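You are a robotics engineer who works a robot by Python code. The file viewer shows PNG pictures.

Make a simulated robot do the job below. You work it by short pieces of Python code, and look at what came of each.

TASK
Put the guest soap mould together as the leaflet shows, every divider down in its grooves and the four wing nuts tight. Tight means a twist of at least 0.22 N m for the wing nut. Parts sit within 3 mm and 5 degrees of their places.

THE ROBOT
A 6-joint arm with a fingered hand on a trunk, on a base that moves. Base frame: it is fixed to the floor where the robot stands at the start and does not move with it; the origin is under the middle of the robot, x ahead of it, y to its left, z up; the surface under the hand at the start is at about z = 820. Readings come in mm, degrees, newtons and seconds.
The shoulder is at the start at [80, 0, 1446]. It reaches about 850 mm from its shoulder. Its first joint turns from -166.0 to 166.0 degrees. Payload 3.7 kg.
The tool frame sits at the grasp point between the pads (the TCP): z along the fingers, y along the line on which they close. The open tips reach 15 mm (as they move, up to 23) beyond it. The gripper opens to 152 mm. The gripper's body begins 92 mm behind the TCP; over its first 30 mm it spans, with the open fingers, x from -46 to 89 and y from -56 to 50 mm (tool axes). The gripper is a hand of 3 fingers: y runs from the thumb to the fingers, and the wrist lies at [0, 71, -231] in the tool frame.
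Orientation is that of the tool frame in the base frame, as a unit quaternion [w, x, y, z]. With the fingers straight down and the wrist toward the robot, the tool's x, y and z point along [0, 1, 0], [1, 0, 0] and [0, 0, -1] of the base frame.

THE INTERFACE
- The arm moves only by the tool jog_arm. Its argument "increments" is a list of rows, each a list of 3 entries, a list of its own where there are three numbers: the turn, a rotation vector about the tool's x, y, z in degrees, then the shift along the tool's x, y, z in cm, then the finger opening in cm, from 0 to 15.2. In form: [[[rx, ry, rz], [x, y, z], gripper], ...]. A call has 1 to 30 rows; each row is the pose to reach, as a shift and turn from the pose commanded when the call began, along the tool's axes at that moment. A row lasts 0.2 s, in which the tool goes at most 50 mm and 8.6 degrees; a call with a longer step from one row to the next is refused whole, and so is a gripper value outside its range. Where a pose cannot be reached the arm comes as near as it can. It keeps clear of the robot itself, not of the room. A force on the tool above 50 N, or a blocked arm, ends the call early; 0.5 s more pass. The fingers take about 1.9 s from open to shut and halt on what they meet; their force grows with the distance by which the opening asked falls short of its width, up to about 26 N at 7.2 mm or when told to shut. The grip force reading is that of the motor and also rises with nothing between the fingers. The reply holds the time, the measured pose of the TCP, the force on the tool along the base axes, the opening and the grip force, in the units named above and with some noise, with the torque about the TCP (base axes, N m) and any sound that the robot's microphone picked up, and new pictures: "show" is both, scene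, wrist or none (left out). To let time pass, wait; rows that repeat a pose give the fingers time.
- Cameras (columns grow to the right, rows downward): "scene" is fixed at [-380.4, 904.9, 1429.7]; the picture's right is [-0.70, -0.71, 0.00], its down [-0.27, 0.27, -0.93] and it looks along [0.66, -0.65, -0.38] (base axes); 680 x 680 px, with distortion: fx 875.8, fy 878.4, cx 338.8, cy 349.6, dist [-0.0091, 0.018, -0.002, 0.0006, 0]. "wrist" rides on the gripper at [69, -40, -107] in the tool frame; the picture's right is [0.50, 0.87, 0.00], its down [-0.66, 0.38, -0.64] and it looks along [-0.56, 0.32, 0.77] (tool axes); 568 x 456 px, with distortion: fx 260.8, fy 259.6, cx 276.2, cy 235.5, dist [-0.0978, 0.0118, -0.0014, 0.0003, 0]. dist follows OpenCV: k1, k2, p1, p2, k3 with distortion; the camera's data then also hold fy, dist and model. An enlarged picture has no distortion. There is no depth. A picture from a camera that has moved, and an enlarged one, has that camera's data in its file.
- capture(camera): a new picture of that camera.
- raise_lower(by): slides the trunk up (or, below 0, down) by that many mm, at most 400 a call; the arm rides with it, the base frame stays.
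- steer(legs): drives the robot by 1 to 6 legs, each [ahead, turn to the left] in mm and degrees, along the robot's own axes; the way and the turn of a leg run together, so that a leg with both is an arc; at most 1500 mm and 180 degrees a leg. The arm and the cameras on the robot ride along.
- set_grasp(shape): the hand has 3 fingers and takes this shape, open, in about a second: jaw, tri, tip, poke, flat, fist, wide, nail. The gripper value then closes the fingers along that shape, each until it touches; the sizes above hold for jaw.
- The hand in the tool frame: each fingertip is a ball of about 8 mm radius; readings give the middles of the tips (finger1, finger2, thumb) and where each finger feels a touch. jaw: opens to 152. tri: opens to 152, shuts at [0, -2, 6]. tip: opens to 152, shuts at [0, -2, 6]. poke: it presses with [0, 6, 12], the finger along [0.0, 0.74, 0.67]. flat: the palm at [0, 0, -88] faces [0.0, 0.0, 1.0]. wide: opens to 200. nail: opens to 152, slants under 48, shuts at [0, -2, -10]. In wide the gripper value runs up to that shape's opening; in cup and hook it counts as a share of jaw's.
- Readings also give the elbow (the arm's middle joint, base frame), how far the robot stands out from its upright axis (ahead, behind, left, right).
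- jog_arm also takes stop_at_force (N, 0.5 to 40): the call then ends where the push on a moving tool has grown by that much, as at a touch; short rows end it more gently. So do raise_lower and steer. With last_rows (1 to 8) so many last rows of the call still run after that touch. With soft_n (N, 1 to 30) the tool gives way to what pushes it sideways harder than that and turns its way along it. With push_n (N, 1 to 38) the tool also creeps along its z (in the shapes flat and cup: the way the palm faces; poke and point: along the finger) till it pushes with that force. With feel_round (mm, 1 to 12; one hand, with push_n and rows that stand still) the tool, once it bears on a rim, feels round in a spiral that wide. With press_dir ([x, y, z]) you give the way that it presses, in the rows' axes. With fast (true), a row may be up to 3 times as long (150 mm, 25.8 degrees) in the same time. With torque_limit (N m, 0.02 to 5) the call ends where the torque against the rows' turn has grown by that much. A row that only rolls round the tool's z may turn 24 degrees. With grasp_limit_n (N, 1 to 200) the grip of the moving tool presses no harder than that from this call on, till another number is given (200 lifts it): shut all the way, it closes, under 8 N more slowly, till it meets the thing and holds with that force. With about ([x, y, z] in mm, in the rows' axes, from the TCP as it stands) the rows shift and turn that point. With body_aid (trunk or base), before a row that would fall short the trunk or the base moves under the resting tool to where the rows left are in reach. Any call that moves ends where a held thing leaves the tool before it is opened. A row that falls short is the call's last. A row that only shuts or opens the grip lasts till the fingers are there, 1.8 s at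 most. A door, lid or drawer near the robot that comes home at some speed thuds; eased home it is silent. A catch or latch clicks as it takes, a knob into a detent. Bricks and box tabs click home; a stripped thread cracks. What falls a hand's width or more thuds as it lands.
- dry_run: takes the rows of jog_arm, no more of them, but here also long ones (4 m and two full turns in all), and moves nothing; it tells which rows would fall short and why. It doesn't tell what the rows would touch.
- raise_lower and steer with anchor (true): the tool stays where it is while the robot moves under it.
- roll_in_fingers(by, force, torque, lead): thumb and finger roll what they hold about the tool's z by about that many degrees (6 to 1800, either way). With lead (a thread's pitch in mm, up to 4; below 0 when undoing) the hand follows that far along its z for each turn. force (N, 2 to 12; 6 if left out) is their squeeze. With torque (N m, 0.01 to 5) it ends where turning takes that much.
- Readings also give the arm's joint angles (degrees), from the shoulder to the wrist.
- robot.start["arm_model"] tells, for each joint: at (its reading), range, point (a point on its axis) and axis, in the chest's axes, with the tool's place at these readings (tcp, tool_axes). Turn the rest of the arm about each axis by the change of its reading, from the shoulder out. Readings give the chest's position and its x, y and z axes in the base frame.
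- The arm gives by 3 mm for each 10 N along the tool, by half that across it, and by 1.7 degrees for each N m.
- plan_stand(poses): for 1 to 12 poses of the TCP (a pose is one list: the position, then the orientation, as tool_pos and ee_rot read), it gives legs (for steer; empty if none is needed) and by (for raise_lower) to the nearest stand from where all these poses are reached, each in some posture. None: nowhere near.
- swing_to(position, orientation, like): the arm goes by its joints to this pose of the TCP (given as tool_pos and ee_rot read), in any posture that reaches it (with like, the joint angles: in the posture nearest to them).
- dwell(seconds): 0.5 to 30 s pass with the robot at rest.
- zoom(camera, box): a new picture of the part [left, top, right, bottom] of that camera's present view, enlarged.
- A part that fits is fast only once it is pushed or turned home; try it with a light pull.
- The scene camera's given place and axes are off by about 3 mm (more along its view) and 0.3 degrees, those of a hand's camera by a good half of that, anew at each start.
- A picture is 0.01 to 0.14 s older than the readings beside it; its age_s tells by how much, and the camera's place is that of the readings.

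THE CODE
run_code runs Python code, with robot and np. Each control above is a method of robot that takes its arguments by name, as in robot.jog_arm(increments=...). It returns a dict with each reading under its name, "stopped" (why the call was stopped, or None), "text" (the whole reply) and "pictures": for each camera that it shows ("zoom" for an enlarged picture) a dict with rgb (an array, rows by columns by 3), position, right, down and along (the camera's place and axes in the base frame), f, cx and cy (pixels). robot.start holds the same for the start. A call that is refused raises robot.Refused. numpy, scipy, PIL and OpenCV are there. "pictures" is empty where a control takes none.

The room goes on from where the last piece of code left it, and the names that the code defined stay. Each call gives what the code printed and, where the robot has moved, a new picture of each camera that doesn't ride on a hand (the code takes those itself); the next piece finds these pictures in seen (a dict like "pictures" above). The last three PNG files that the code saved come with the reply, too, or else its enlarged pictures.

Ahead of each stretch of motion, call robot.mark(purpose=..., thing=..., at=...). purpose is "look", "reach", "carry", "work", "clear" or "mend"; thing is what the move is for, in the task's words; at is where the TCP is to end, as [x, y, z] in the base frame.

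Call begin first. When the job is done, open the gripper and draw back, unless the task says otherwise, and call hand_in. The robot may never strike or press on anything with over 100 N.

Request:
begin()

```text
The code runs in /workdir/runs/start0.
time_s: 0.0
tool_pos: [535.6, -53.7, 921.9]
ee_rot: [0.0, 0.707, 0.707, 0.0]
wrist_force: [0.8, -0.2, 0.4]
ft_torque: [0.03, 0.0, 0.01]
finger_gap: 151.9
grip_force: 0.0
shape: jaw
fingertips: [[73.3, 41.8, 6.1], [-73.1, 41.4, 6.0], [-0.4, -83.1, 5.8]]
joint angles: [5.8, 50.0, 0.0, 25.3, -4.1, -115.2, -6.2]
elbow: [363.1, -29.2, 1250.6]
trunk travel left (down, up): [-806.0, 34.0]
robot x, y, heading: [0.1, 1.2, 0.2]
stands out: [659.0, 268.0, 304.0, 304.0]
chest position: [0.1, 0.1, 1444.9]
chest axes: [[1.0, 0.0, 0.0], [0.0, 1.0, 0.0], [0.0, 0.0, 1.0]]
at 0 s; pictures: scene
```

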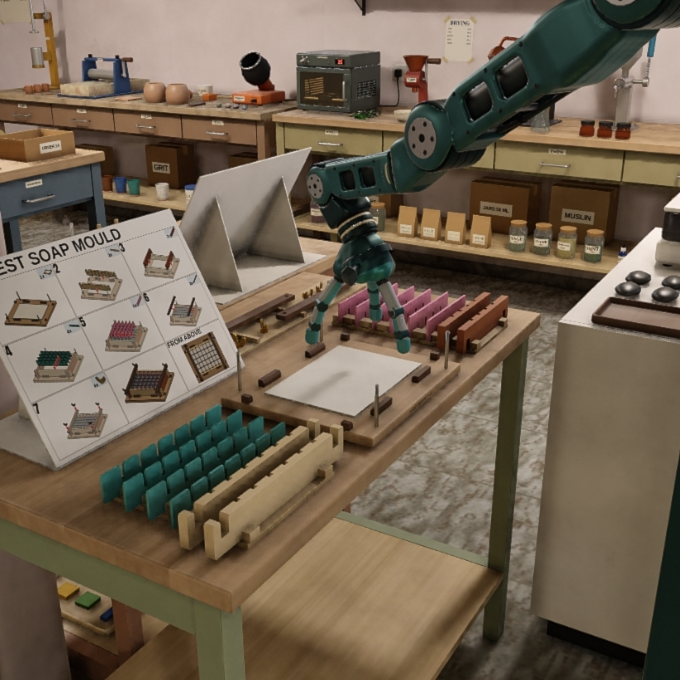

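```python
from PIL import Image
import cv2, json
print(robot.start.keys())
print(robot.start['arm_model'])
def save(p,name,scale=1):
    im=Image.fromarray(np.asarray(p['rgb']).astype(np.uint8))
    if scale!=1: im=im.resize((int(im.width*scale),int(im.height*scale)),Image.LANCZOS)
    im.save(name)
def zoom(box,name,cam='scene'):
    r=robot.zoom(camera=cam,box=box); p=r['pictures']['zoom']; save(p,name); return p
z1=zoom([0,200,250,470],'z1.png')
print({k:v for k,v in z1.items() if k!='rgb'}, z1['rgb'].shape)
z2=zoom([200,250,540,480],'z2.png')
w0=robot.capture(camera='wrist')['pictures']['wrist']; save(w0,'w0.png',2)
print({k:v for k,v in w0.items() if k!='rgb'})
```

```text
dict_keys(['stopped', 'text', 'time_s', 'tool_pos', 'ee_rot', 'wrist_force', 'ft_torque', 'finger_gap', 'grip_force', 'shape', 'fingertips', 'joint angles', 'elbow', 'trunk travel left (down, up)', 'robot x, y, heading', 'stands out', 'chest position', 'chest axes', 'pictures', 'arm_model'])
{'at': [5.79, 50.02, 0.0, 25.34, -4.1, -115.17, -6.19], 'range': [[-164.0, 164.0], [-66.0, 124.0], [0.0, 0.0], [2.0, 147.0], [-164.0, 164.0], [-115.0, 55.0], [-172.0, 172.0]], 'point': [[79.9, 0.0, 98.3], [79.9, 0.0, 0.1], [158.0, -7.9, -65.7], [362.6, -28.6, -192.3], [434.4, -35.9, -247.4], [605.7, -53.3, -292.4], [560.7, -53.3, -346.0]], 'axis': [[0.0, 0.0, -1.0], [-0.1008, -0.9949, 0.0], [0.0, 0.0, 0.0], [-0.1008, -0.9949, 0.0], [0.9626, -0.0976, -0.2526], [-0.0826, -0.9942, 0.0693], [-0.6428, 0.0, -0.7661]], 'slides': [False, False, False, False, False, False, False], 'tcp': [535.0, -53.3, -522.9], 'tool_axes': [[0.0, 1.0, 0.0], [1.0, 0.0, 0.0], [0.0, 0.0, -1.0]]}
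{'position': array([-380.4,  904.9, 1429.7]), 'right': array([-0.7046, -0.7096,  0.    ]), 'down': array([-0.2671,  0.2653, -0.9264]), 'along': array([ 0.6574, -0.6528, -0.3765]), 'f': 2209.0, 'cx': 880.1, 'cy': 375.8, 'age_s': 0.079} (680, 680, 3)
{'position': array([ 496.4,   15.7, 1028.8]), 'right': array([ 8.662e-01,  4.996e-01, -3.000e-04]), 'down': array([ 0.3825, -0.6627,  0.6439]), 'along': array([ 0.3214, -0.5579, -0.7652]), 'f': 260.8, 'cx': 276.2, 'cy': 235.5, 'fy': 259.6, 'dist': array([-0.0978,  0.0118, -0.0014,  0.0003,  0.    ]), 'model': 'radial', 'age_s': 0.025}
at 0 s; pictures: z1.png, z2.png, w0.png
```

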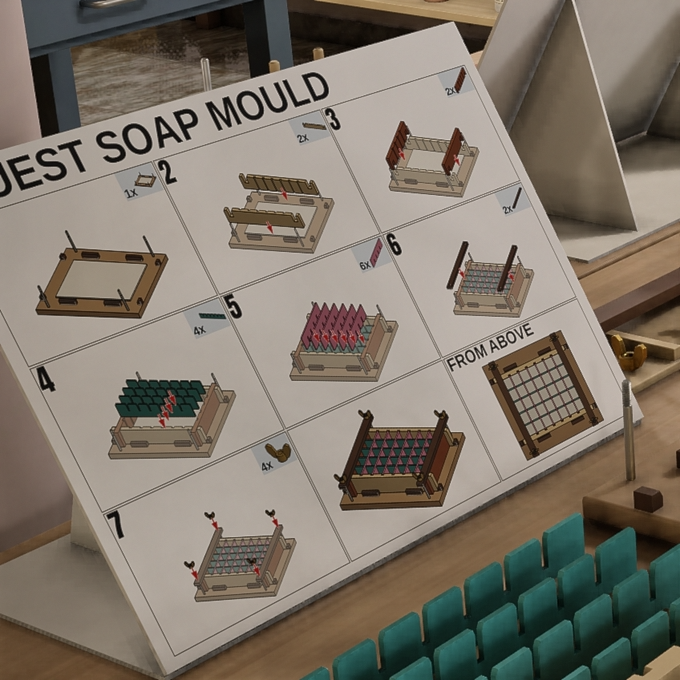

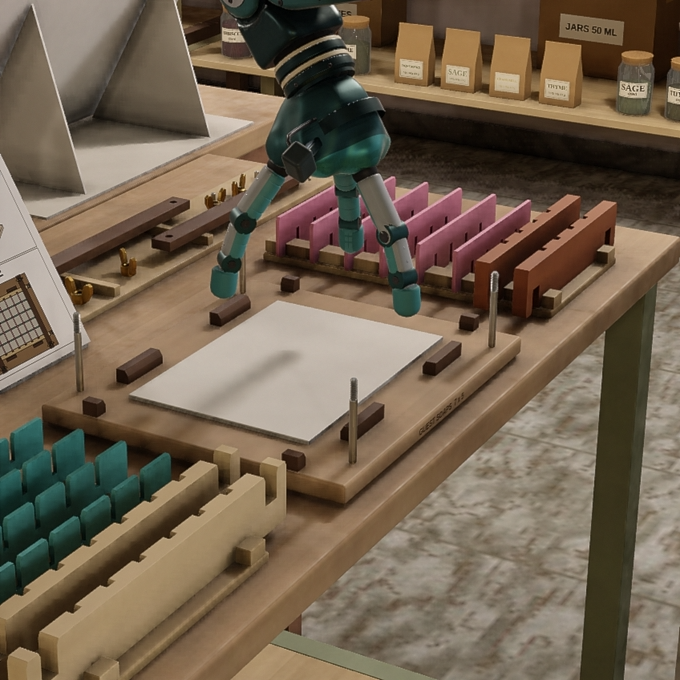

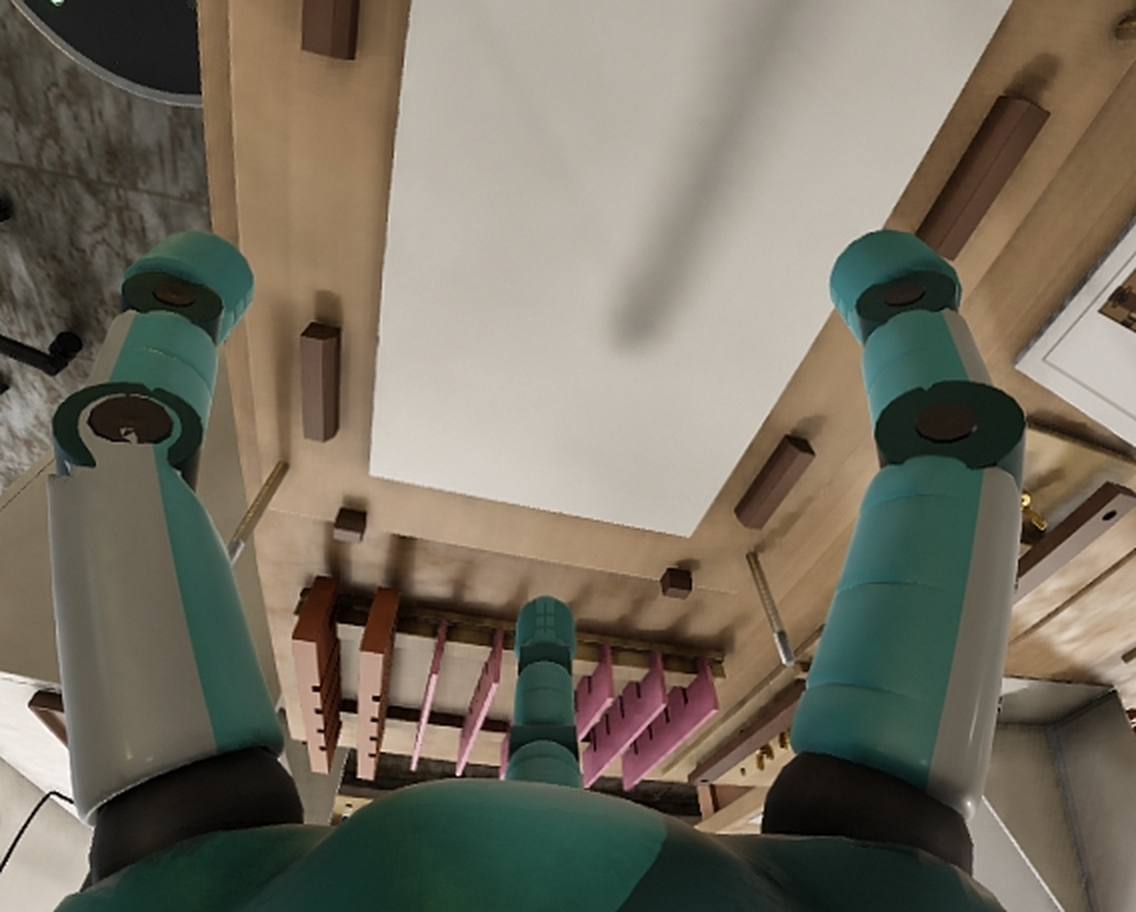

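```python
a=zoom([0,240,115,355],'a.png')
b=zoom([90,215,205,330],'b.png')
c=zoom([15,300,175,460],'c.png')
```

```text
at 0 s; pictures: a.png, b.png, c.png
```

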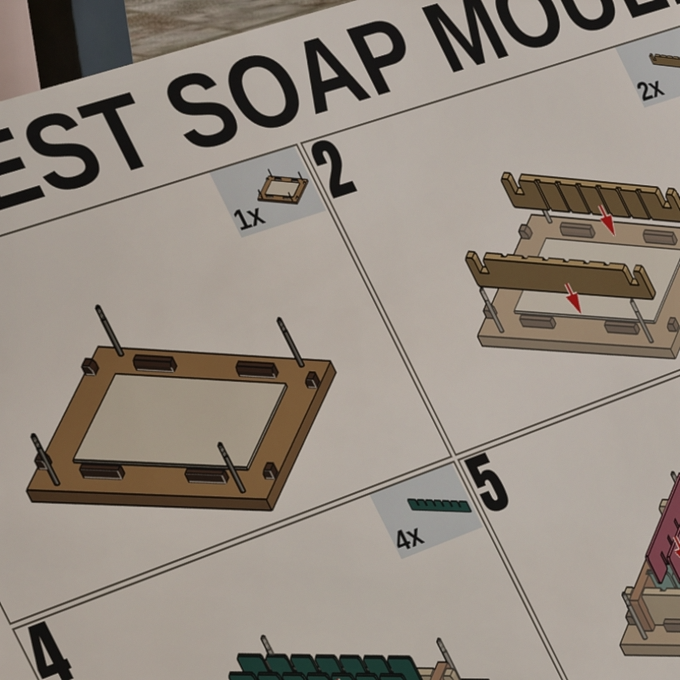

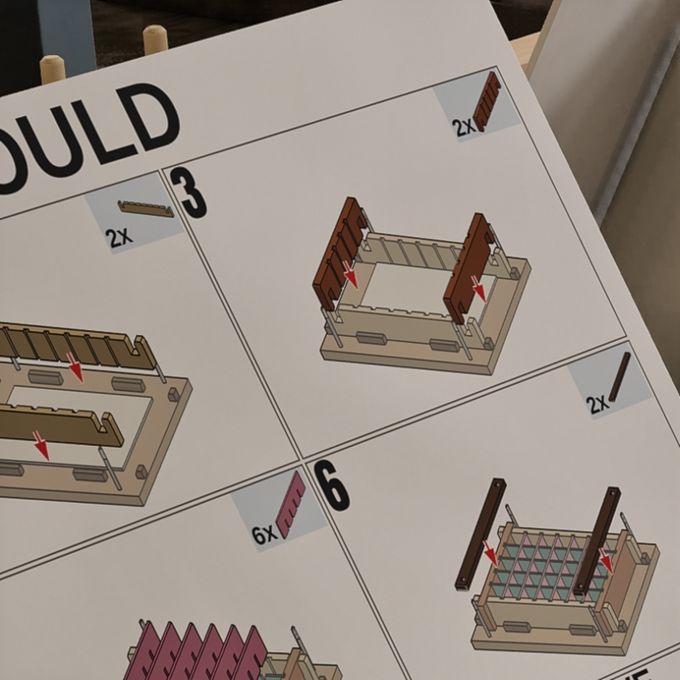

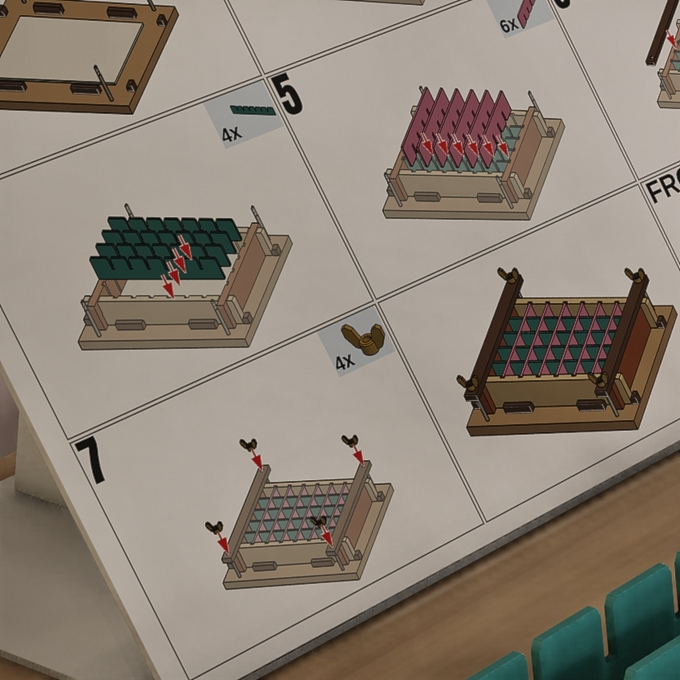

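```python
a=zoom([120,290,235,405],'a.png')
b=zoom([50,340,185,460],'b.png')
c=zoom([70,250,140,320],'c.png')
```

```text
at 0 s; pictures: a.png, b.png, c.png
```

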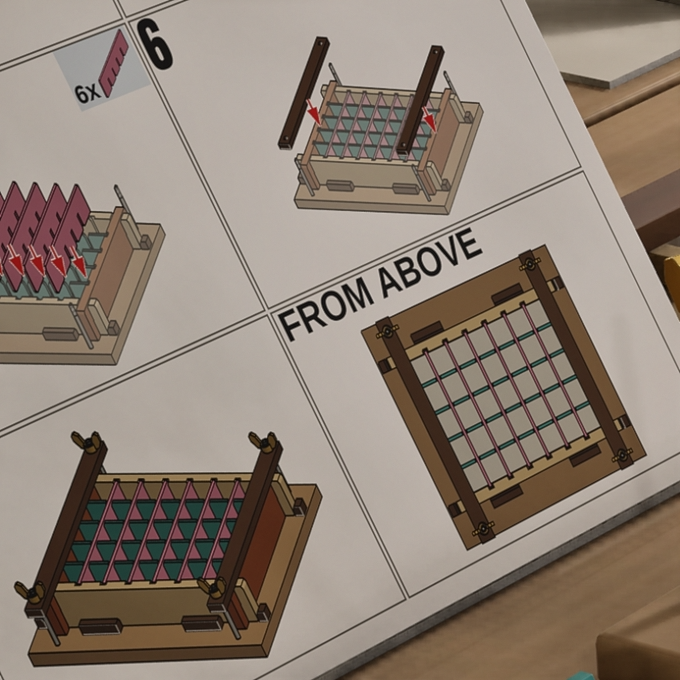

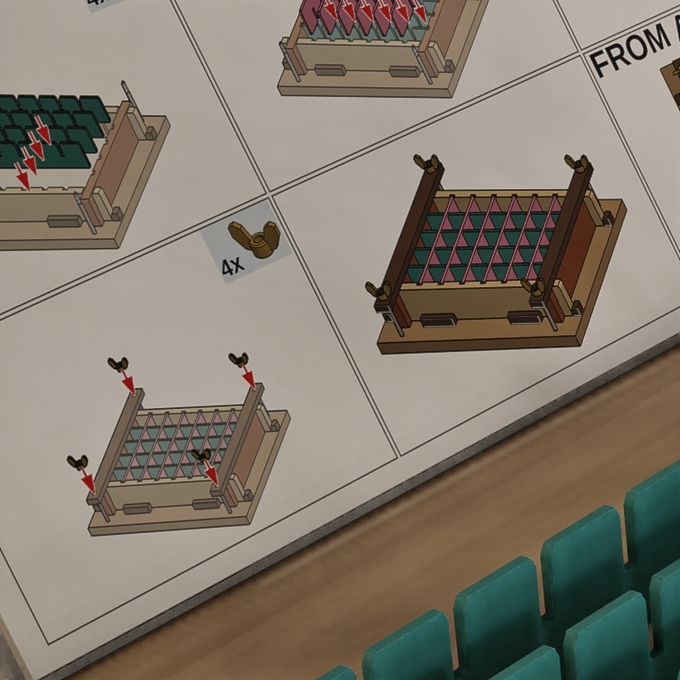

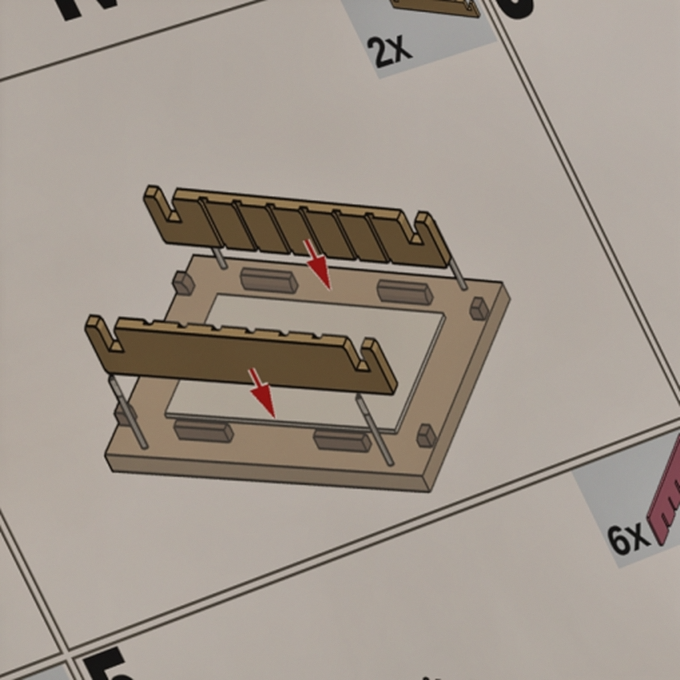

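```python
zL=zoom([90,380,350,580],'a.png')
zR=zoom([320,260,520,380],'b.png')
zN=zoom([215,270,335,360],'c.png')
```

```text
at 0 s; pictures: a.png, b.png, c.png
```

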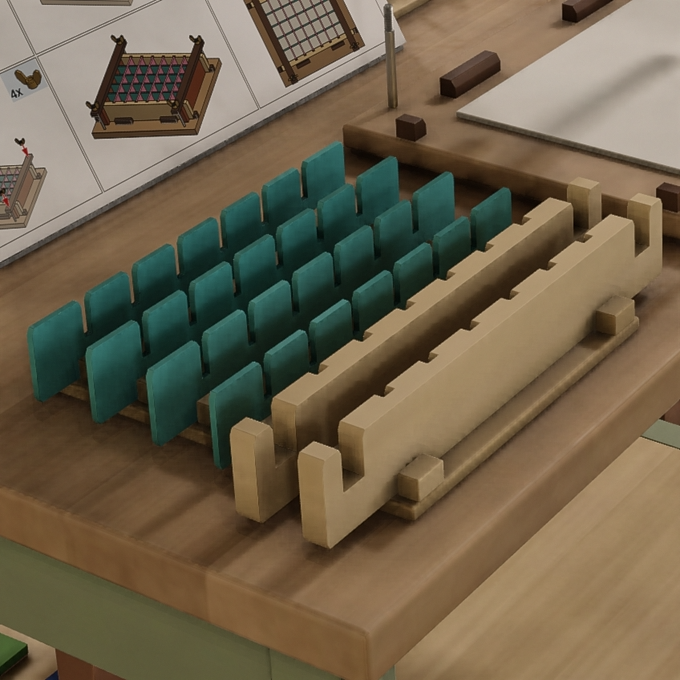

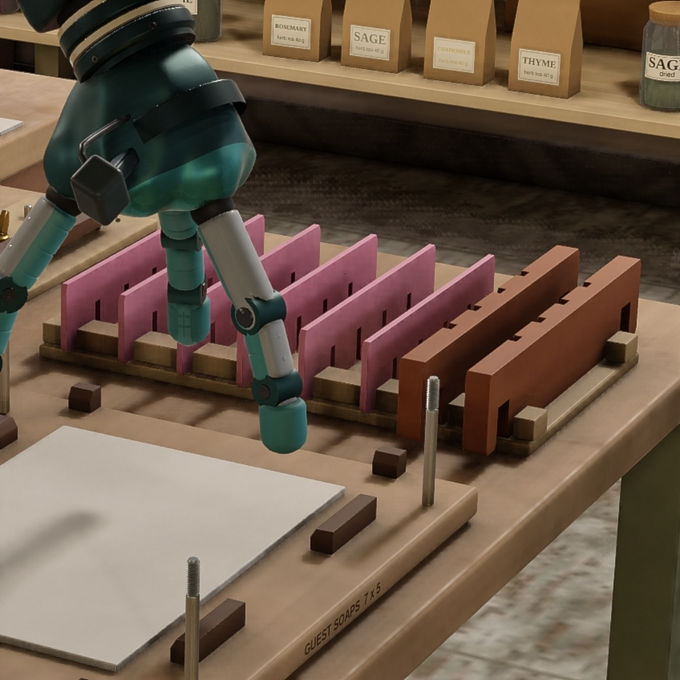

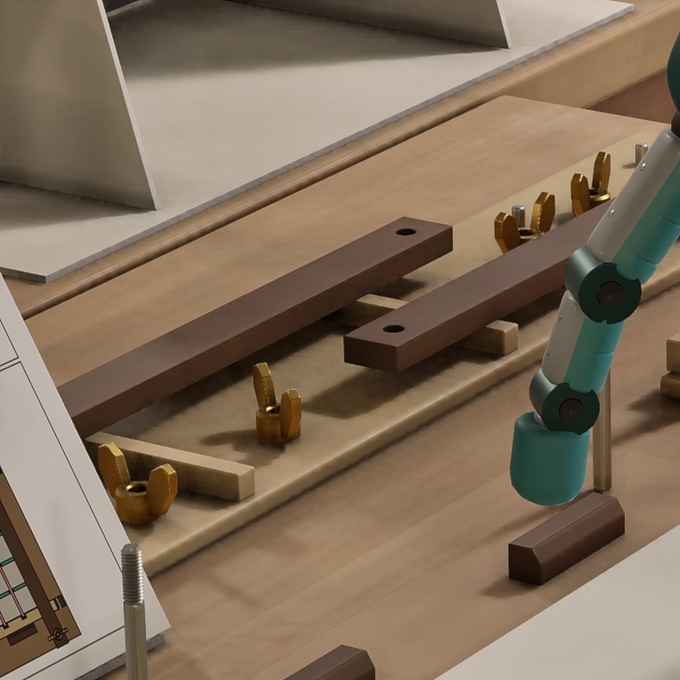

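```python
from scipy.spatial.transform import Rotation as Rot
from PIL import ImageDraw
np.set_printoptions(precision=2,suppress=True,linewidth=160)
def camR(p): 
    R=np.array([p['right'],p['down'],p['along']],float).T
    u,s,vt=np.linalg.svd(R); return u@vt
def Kd(p):
    K=np.array([[p['f'],0,p['cx']],[0,p.get('fy',p['f']),p['cy']],[0,0,1.]]); d=np.array(p.get('dist',np.zeros(5)),float); return K,d
def ray(p,uv):
    K,d=Kd(p); n=cv2.undistortPointsIter(np.array(uv,float).reshape(-1,1,2),K,d,None,None,(3,50,1e-9)).reshape(2)
    v=camR(p)@np.array([n[0],n[1],1.]); return np.array(p['position'],float),v/np.linalg.norm(v)
def hit(p,uv,z):
    o,v=ray(p,uv); return o+v*(z-o[2])/v[2]
def proj(p,X):
    X=np.atleast_2d(np.array(X,float)); c=(X-np.array(p['position']))@camR(p); K,d=Kd(p)
    x=c[:,0]/c[:,2]; y=c[:,1]/c[:,2]; r2=x*x+y*y; k=1+d[0]*r2+d[1]*r2*r2+d[4]*r2**3
    xd=x*k+2*d[2]*x*y+d[3]*(r2+2*x*x); yd=y*k+d[2]*(r2+2*y*y)+2*d[3]*x*y
    return np.c_[K[0,0]*xd+K[0,2],K[1,1]*yd+K[1,2]]
def tri(obs):
    A=np.zeros((3,3));b=np.zeros(3);rs=[ray(p,uv) for p,uv in obs]
    for o,v in rs:
        M=np.eye(3)-np.outer(v,v);A+=M;b+=M@o
    X=np.linalg.solve(A,b); return X,[round(float(np.linalg.norm(np.cross(X-o,v))),2) for o,v in rs]
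s0=robot.start['pictures']['scene']
print({k:v for k,v in s0.items() if k!='rgb'})
zA=zoom([215,335,328,448],'a.png')
zB=zoom([315,345,428,458],'b.png')
zC=zoom([375,310,488,423],'c.png')
```

```text
{'position': array([-380.4,  904.9, 1429.7]), 'right': array([-0.7 , -0.71,  0.  ]), 'down': array([-0.27,  0.27, -0.93]), 'along': array([ 0.66, -0.65, -0.38]), 'f': 875.8, 'cx': 338.8, 'cy': 349.6, 'fy': 878.4, 'dist': array([-0.01,  0.02, -0.  ,  0.  ,  0.  ]), 'model': 'radial', 'age_s': 0.079}
at 0 s; pictures: a.png, b.png, c.png
```

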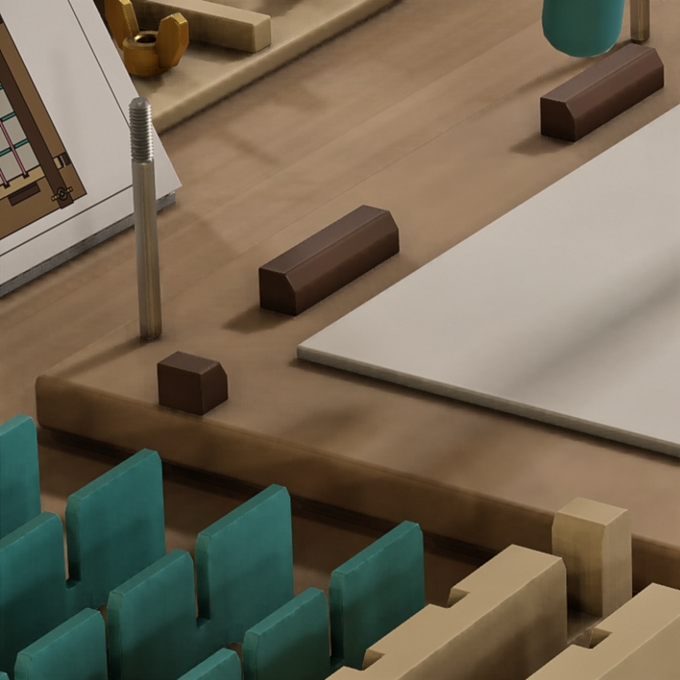

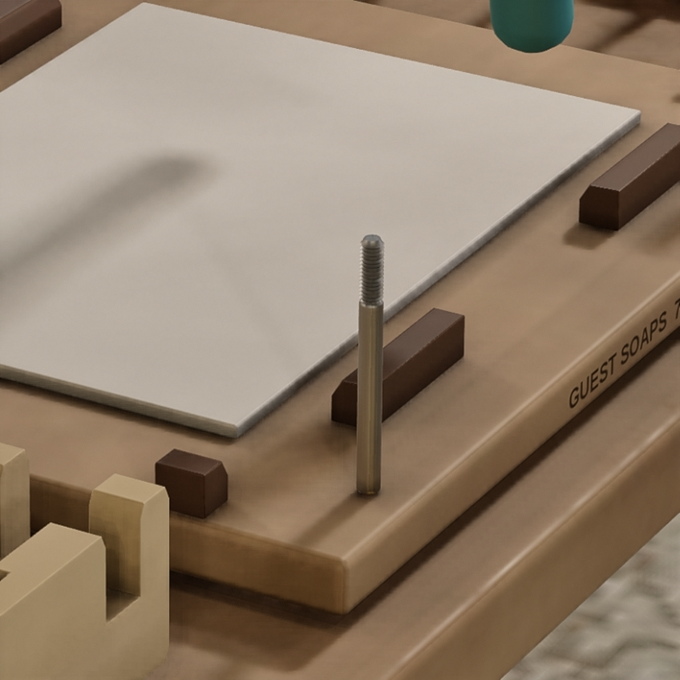

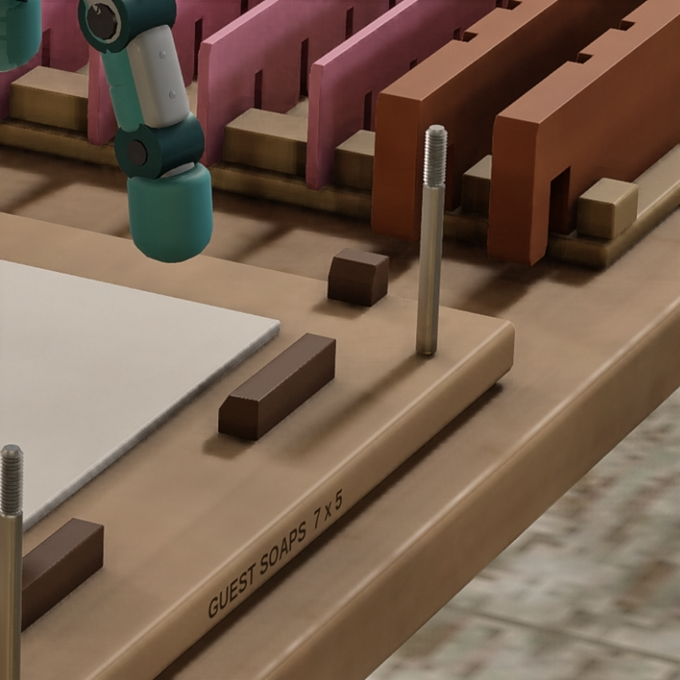

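```python
print(tri([(zB,(641,112)),(w0,(370/2-.25,475/2-.25))]))
print(tri([(zB,(144,3)),(w0,(691/2-.25,537/2-.25))]))
print('stud base',tri([(zC,(427,352)),(w0,(283/2,465/2))]))
for z in (815,818,820,823):
    P=[hit(zA,(297,346),z),hit(zB,(237,427),z),hit(zB,(641,112),z),hit(zB,(144,3),z)]
    print(z,np.array(P)[:,:2].tolist(),[round(np.linalg.norm(P[i]-P[(i+1)%4]),1) for i in range(4)])
wz1=zoom([130,150,300,320],'a.png','wrist')
wz2=zoom([260,190,430,360],'b.png','wrist')
wz3=zoom([130,260,400,430],'c.png','wrist')
```

```text
(array([ 499.98, -167.64,  842.07]), [1.29, 1.29])
(array([ 656.26, -122.05,  845.24]), [1.96, 1.96])
stud base (array([ 460.85, -186.06,  839.12]), [1.07, 1.07])
815 [[645.954025202845, 60.554279610423805], [479.3740234024947, 16.66896803567124], [541.300440967391, -219.5104031010718], [707.7454266051262, -175.91439151418115]] [np.float64(172.3), np.float64(244.2), np.float64(172.1), np.float64(244.4)]
818 [[640.9449767635924, 64.6750493536623], [475.1779569144396, 21.0039169471612], [536.8021469655979, -214.02279742463918], [702.4348095889958, -170.63955309781124]] [np.float64(171.4), np.float64(243.0), np.float64(171.2), np.float64(243.2)]
820 [[637.6056111374241, 67.42222918248808], [472.38057925573617, 23.893882888154735], [533.8032842977359, -210.3643936403506], [698.8943982449088, -167.12299415356472]] [np.float64(170.9), np.float64(242.2), np.float64(170.7), np.float64(242.4)]
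823 [[632.5965626981716, 71.54299892572658], [468.1845127676811, 28.22883179964481], [529.3049902959428, -204.87678796391776], [693.5837812287783, -161.84815573719482]] [np.float64(170.0), np.float64(241.0), np.float64(169.8), np.float64(241.2)]
at 0 s; pictures: a.png, b.png, c.png
```

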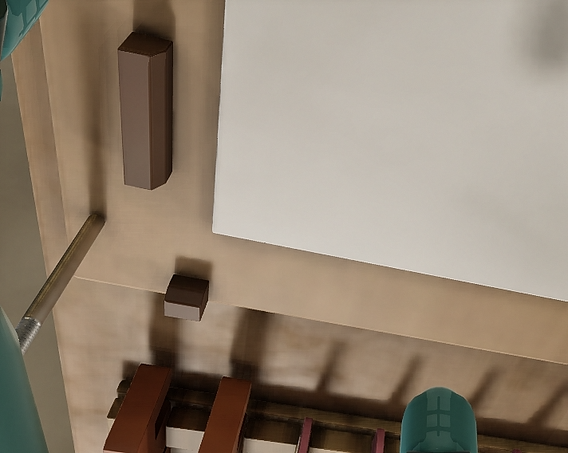

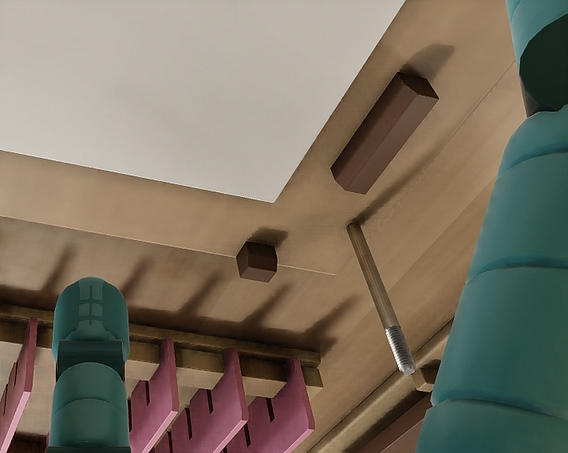

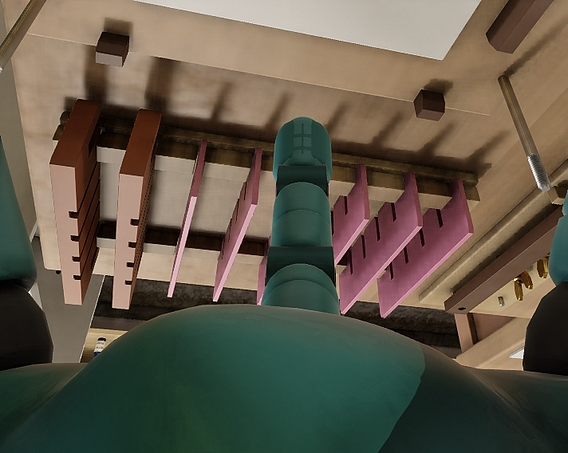

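```python
zD=zoom([160,465,273,578],'a.png')
zE=zoom([250,400,363,513],'b.png')
zF=zoom([90,430,203,543],'c.png')
```

```text
at 0 s; pictures: a.png, b.png, c.png
```

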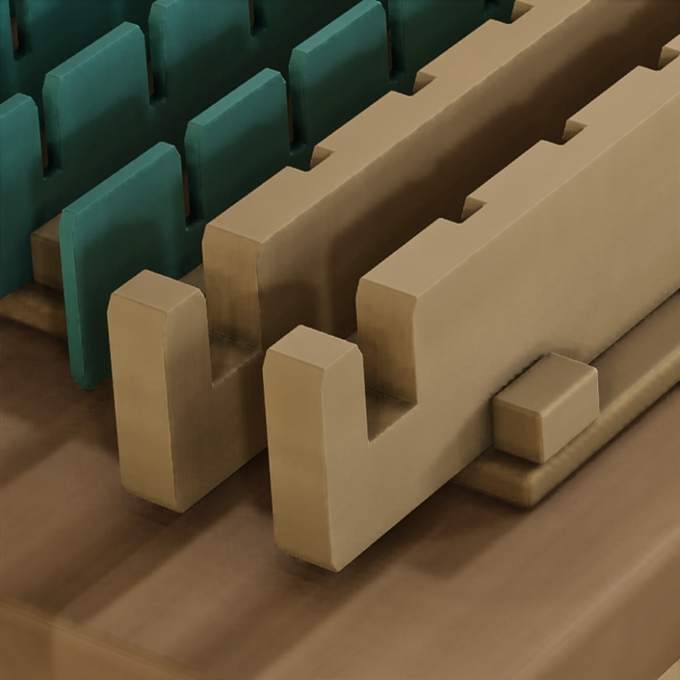

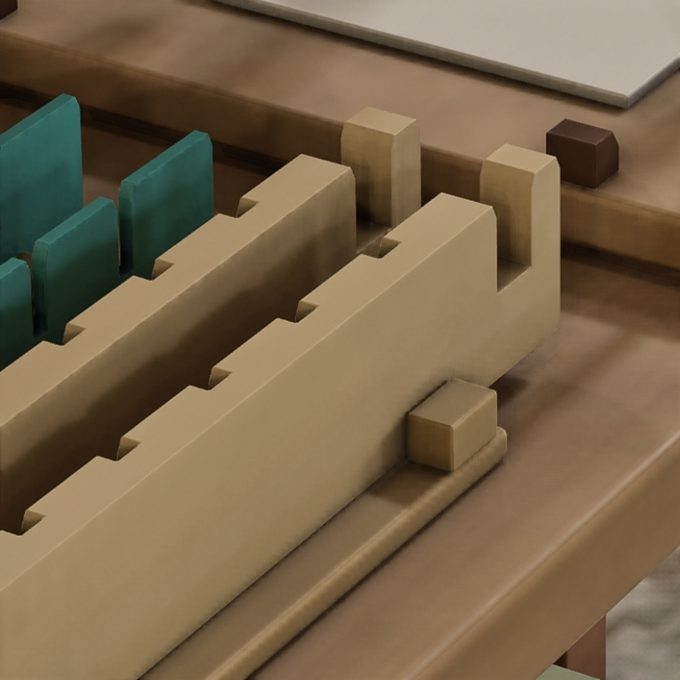

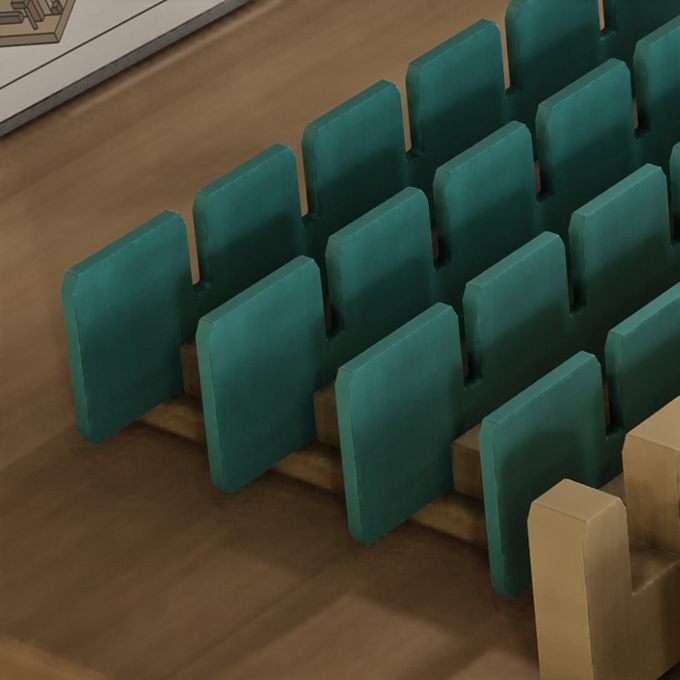

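```python
zG=zoom([410,265,523,378],'a.png')
zH=zoom([320,255,433,368],'b.png')
zI=zoom([170,390,283,503],'c.png')
```

```text
at 0 s; pictures: a.png, b.png, c.png
```

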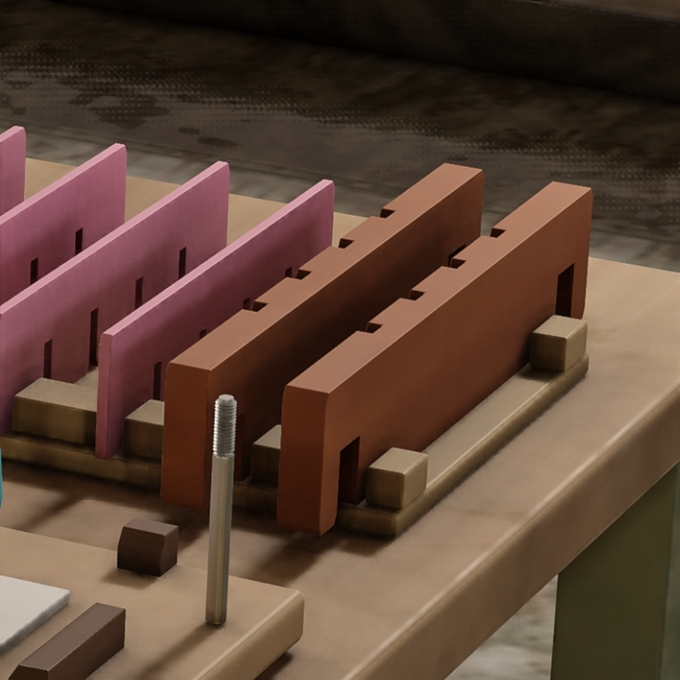

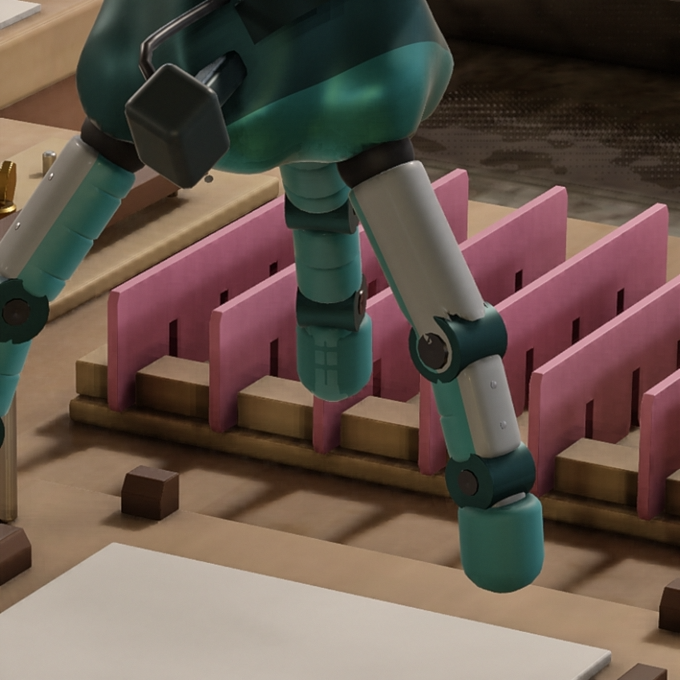

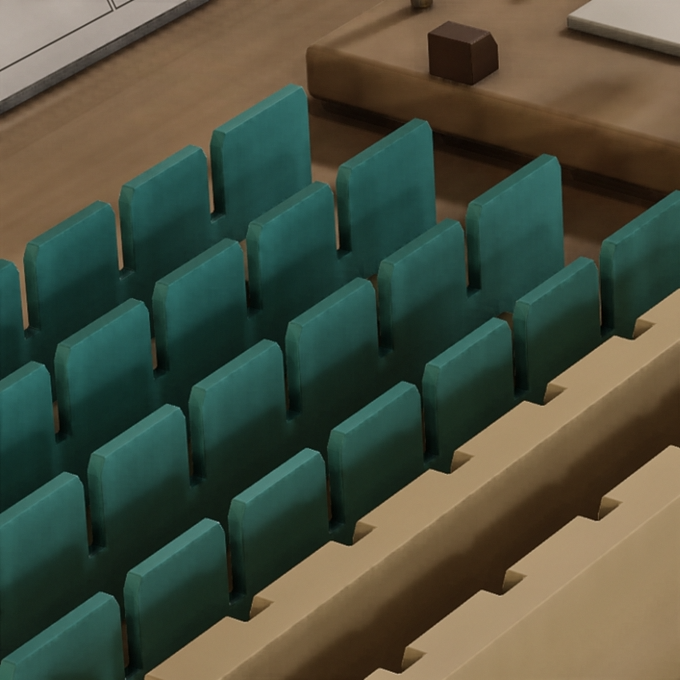

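```python
AM=robot.start['arm_model']
q0=np.array(AM['at']); QR=np.array(AM['range']); JP=np.array(AM['point']); JA=np.array(AM['axis'])
def fk(q,full=False):
    R=np.eye(3);t=np.zeros(3);pts=[]
    for i in range(7):
        pts.append(R@JP[i]+t)
        if i==2: continue
        a=JA[i]/np.linalg.norm(JA[i]); Ri=Rot.from_rotvec(a*np.radians(q[i]-q0[i])).as_matrix()
        t=t+R@(JP[i]-Ri@JP[i]); R=R@Ri
    p=R@np.array(AM['tcp'])+t; Rt=R@np.array(AM['tool_axes']).T
    return (p,Rt,pts) if full else (p,Rt)
from scipy.optimize import least_squares
IDX=[0,1,3,4,5,6]
def ik(p,R,qi,chest=(0,0,1444.9),head=0):
    Rz=Rot.from_euler('z',head,degrees=True).as_matrix()
    pc=Rz.T@(np.array(p)-np.array(chest)); Rc=Rz.T@R
    def f(x):
        q=np.zeros(7);q[IDX]=x;pp,RR=fk(q)
        return np.r_[pp-pc,Rot.from_matrix(RR@Rc.T).as_rotvec()*300]
    lo=QR[IDX,0]-.3;hi=QR[IDX,1]+.3
    s=least_squares(f,np.clip(np.array(qi)[IDX],lo+1e-3,hi-1e-3),bounds=(lo,hi),max_nfev=60)
    q=np.zeros(7);q[IDX]=s.x;return q,np.linalg.norm(s.fun)
R0=np.array([[0,1,0],[1,0,0],[0,0,-1.]]).T
def Rdown(yaw): return Rot.from_euler('z',yaw,degrees=True).as_matrix()@R0
for ch in (1444.9,1350,1250):
  print('chest',ch)
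  for sgn in (1,-1):
    q=q0.copy()
    for yaw in range(0,sgn*361,sgn*20):
        q,e=ik([550,-50,900],Rdown(yaw),q,(0,0,ch))
        print(yaw,q[IDX].round(0),round(e,1))
        if e>30 and abs(yaw)>60: break
```

```text
chest 1444.9
0 [   5.   54.   14.   -4. -105.   -5.] 16.1
20 [   3.   54.   14.  -15. -103.  -21.] 12.0
40 [  1.  53.  14. -25. -98. -37.] 3.3
60 [ -1.  57.   2. -33. -85. -48.] 6.9
80 [ -3.  57.   2. -41. -76. -61.] 22.6
100 [ -3.  56.   2. -46. -65. -74.] 39.9
0 [   5.   54.   14.   -4. -105.   -5.] 16.1
-20 [   8.   54.   14.    8. -105.   12.] 15.1
-40 [  10.   53.   14.   19. -101.   28.] 9.1
-60 [ 12.  56.   5.  28. -91.  41.] 0.0
-80 [ 14.  57.   2.  37. -81.  53.] 12.8
-100 [ 15.  56.   2.  43. -72.  66.] 29.3
-120 [ 15.  55.   2.  47. -61.  80.] 46.8
chest 1350
0 [   5.   67.    2.   -4. -111.   -5.] 14.2
20 [   3.   67.    2.  -15. -108.  -22.] 18.5
40 [   0.   67.    2.  -25. -103.  -39.] 27.9
60 [ -1.  66.   2. -33. -96. -54.] 41.5
80 [ -3.  66.   2. -39. -87. -68.] 58.3
0 [   5.   67.    2.   -4. -111.   -5.] 14.2
-20 [   8.   67.    2.    8. -110.   12.] 15.3
-40 [  10.   67.    2.   19. -107.   29.] 21.6
-60 [  12.   67.    2.   29. -101.   45.] 32.8
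-80 [ 14.  66.   2.  36. -93.  60.] 47.8
chest 1250
0 [   6.   75.    2.   -4. -115.   -6.] 56.4
20 [   3.   75.    2.  -16. -115.  -26.] 49.8
40 [   1.   76.    2.  -27. -114.  -44.] 51.7
60 [  -1.   76.    2.  -34. -107.  -61.] 65.9
80 [ -2.  76.   2. -39. -97. -76.] 83.3
0 [   6.   75.    2.   -4. -115.   -6.] 56.4
-20 [   7.   75.    2.    9. -115.   14.] 54.4
-40 [  10.   76.    2.   21. -115.   33.] 48.0
-60 [  12.   76.    2.   30. -112.   51.] 56.8
-80 [  14.   76.    2.   37. -103.   67.] 72.4
at 0 s; pictures: none, as the robot has not moved
```

```python
import time
zl=842.5
P=np.array([hit(zA,(297,346),zl),hit(zB,(237,427),zl),hit(zB,(641,112),zl),hit(zB,(144,3),zl)])
print(P,[round(np.linalg.norm(P[i]-P[(i+1)%4]),1) for i in range(4)])
C=P.mean(0); d=(P[0]+P[1]-P[2]-P[3]); TH=np.degrees(np.arctan2(d[1],d[0]))-90; print(C,TH)
def MR(th=None): return Rot.from_euler('z',TH if th is None else th,degrees=True).as_matrix()
def toM(X): return (np.array(X)-np.r_[C[:2],0])@MR()     # (v,u,z)
def toW(m): return np.array(m)@MR().T+np.r_[C[:2],0]
def hm(p,uv,z): return toM(hit(p,uv,z))
def hplane(p,uv,ax,val):
    o,v=ray(p,uv);o=toM(o);v=v@MR();return o+v*(val-o[ax])/v[ax]
print('liner bottom',hplane(zB,(237,437),1,toM(P[1])[1]))
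zb=839.5
print('studs',hm(zA,(150,336),zb),hm(zB,(368,490),zb),hm(zC,(427,351),zb))
s=hm(zB,(368,490),zb);print('stud top',hplane(zB,(372,238),1,s[1]),'thread start',hplane(zB,(371,301),1,s[1]))
print('side stops',[hm(zA,q,zb) for q in [(260,307),(295,316),(399,253),(541,134),(574,141),(663,87)]])
print('side stops near',[hm(zB,q,zb) for q in [(332,420),(464,357),(580,223),(618,230)]],[hm(zC,q,zb) for q in [(219,433),(257,440),(335,378)]])
print('end stops',[hm(zA,q,zb) for q in [(159,403),(202,414),(227,399)]],[hm(zB,q,zb) for q in [(205,518),(227,501)]],[hm(zC,q,zb) for q in [(328,299),(370,306),(387,293)]])
s=hm(zA,(295,316),zb);print('stop top',hplane(zA,(260,268),1,s[1]),hplane(zA,(284,274),1,s[1]),hplane(zA,(295,291),1,s[1]))
s=hm(zB,(345,558),zb);print('base corner',s,hplane(zB,(345,612),1,s[1]),hm(zA,(37,378),zb),hm(zC,(513,324),zb))
print('rack corner',hm(zD,(530,508),820),hm(zE,(507,452),820),hm(zG,(397,537),820),hm(zG,(588,375),820),hm(zH,(70,420),820))
s=hm(zD,(530,508),820);print('rack top',hplane(zD,(528,480),1,s[1]))
for zt in (868,872):
  print(zt,'wall1',[hm(zD,q,zt) for q in [(363,276),(417,296),(441,218),(459,225),(468,197),(486,204),(543,140),(562,146),(568,121),(586,126),(639,66),(657,71)]])
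  print([hm(zE,q,zt) for q in [(444,192),(493,207),(504,144),(555,157),(530,174),(483,160)]],[hm(zD,q,zt) for q in [(302,325),(356,345),(324,369),(270,348)]])
  print(zt,'wall2',[hm(zD,q,zt) for q in [(208,223),(262,241)]],[hm(zE,q,zt) for q in [(302,154),(351,167)]])
```

```text
[[ 600.04   98.33  842.5 ]
 [ 440.91   56.41  842.5 ]
 [ 500.07 -169.21  842.5 ]
 [ 659.06 -127.56  842.5 ]] [np.float64(164.6), np.float64(233.2), np.float64(164.4), np.float64(233.5)]
[550.02 -35.51 842.5 ] 14.66834371181534
liner bottom [-82.3  116.55 839.72]
studs [123.52 126.29 839.5 ] [-123.99  125.03  839.5 ] [-124.23 -125.12  839.5 ]
stud top [-123.85  125.03  907.14] thread start [-123.88  125.03  890.48]
side stops [array([109.08,  96.12, 839.5 ]), array([ 97.57,  96.11, 839.5 ]), array([ 96.9 ,  47.16, 839.5 ]), array([109.2 , -44.93, 839.5 ]), array([ 98.09, -45.34, 839.5 ]), array([ 97.52, -94.1 , 839.5 ])]
side stops near [array([-97.95,  95.72, 839.5 ]), array([-109.79,   46.38,  839.5 ]), array([-98.37, -44.59, 839.5 ]), array([-109.32,  -45.67,  839.5 ])] [array([-98.5, -44.4, 839.5]), array([-109.46,  -45.48,  839.5 ]), array([-109.89,  -94.56,  839.5 ])]
end stops [array([ 96.73, 158.56, 839.5 ]), array([ 83.23, 158.24, 839.5 ]), array([ 82.94, 147.63, 839.5 ])] [array([-97.01, 158.14, 839.5 ]), array([-97.16, 147.66, 839.5 ])] [array([ -83.95, -145.47,  839.5 ]), array([ -96.61, -146.88,  839.5 ]), array([ -96.79, -158.26,  839.5 ])]
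stop top [108.59  96.11 851.14] [100.71  96.11 851.16] [ 97.28  96.11 846.95]
base corner [-136.06  159.06  839.5 ] [-136.3   159.06  825.01] [133.36 162.54 839.5 ] [-137.43 -155.55  839.5 ]
rack corner [-126.37  449.13  820.  ] [-125.77  248.55  820.  ] [-127.14 -253.99  820.  ] [-127.76 -415.9   820.  ] [ 178.52 -251.66  820.  ]
rack top [-126.2   449.13  826.5 ]
868 wall1 [array([-94.82, 457.84, 868.  ]), array([-108.24,  458.18,  868.  ]), array([-95.19, 433.09, 868.  ]), array([-99.84, 433.36, 868.  ]), array([-95.11, 424.03, 868.  ]), array([-99.79, 424.32, 868.  ]), array([-95.2 , 398.59, 868.  ]), array([-99.91, 398.53, 868.  ]), array([-95.23, 389.89, 868.  ]), array([-99.57, 389.63, 868.  ]), array([-95.06, 364.22, 868.  ]), array([-99.49, 363.99, 868.  ])]
[array([-95.21, 225.46, 868.  ]), array([-108.75,  226.09,  868.  ]), array([-94.66, 197.56, 868.  ]), array([-108.34,  197.24,  868.  ]), array([-107.7 ,  207.63,  868.  ]), array([-94.64, 207.09, 868.  ])] [array([-95.34, 477.56, 868.  ]), array([-108.54,  477.76,  868.  ]), array([-108.34,  487.34,  868.  ]), array([-95.02, 486.93, 868.  ])]
868 wall2 [array([-56.39, 458.13, 868.  ]), array([-69.82, 457.89, 868.  ])] [array([-56.61, 225.97, 868.  ]), array([-70.03, 225.74, 868.  ])]
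872 wall1 [array([-98.86, 462.74, 872.  ]), array([-112.18,  463.07,  872.  ]), array([-99.23, 438.17, 872.  ]), array([-103.84,  438.43,  872.  ]), array([-99.15, 429.16, 872.  ]), array([-103.8 ,  429.45,  872.  ]), array([-99.23, 403.91, 872.  ]), array([-103.92,  403.85,  872.  ]), array([-99.26, 395.27, 872.  ]), array([-103.57,  395.01,  872.  ]), array([-99.1 , 369.78, 872.  ]), array([-103.49,  369.56,  872.  ])]
[array([-99.25, 232.01, 872.  ]), array([-112.69,  232.63,  872.  ]), array([-98.7 , 204.31, 872.  ]), array([-112.28,  203.99,  872.  ]), array([-111.64,  214.31,  872.  ]), array([-98.68, 213.78, 872.  ])] [array([-99.37, 482.31, 872.  ]), array([-112.48,  482.52,  872.  ]), array([-112.28,  492.03,  872.  ]), array([-99.05, 491.62, 872.  ])]
872 wall2 [array([-60.7 , 463.02, 872.  ]), array([-74.04, 462.79, 872.  ])] [array([-60.92, 232.51, 872.  ]), array([-74.24, 232.29, 872.  ])]
at 0 s; pictures: none, as the robot has not moved
```

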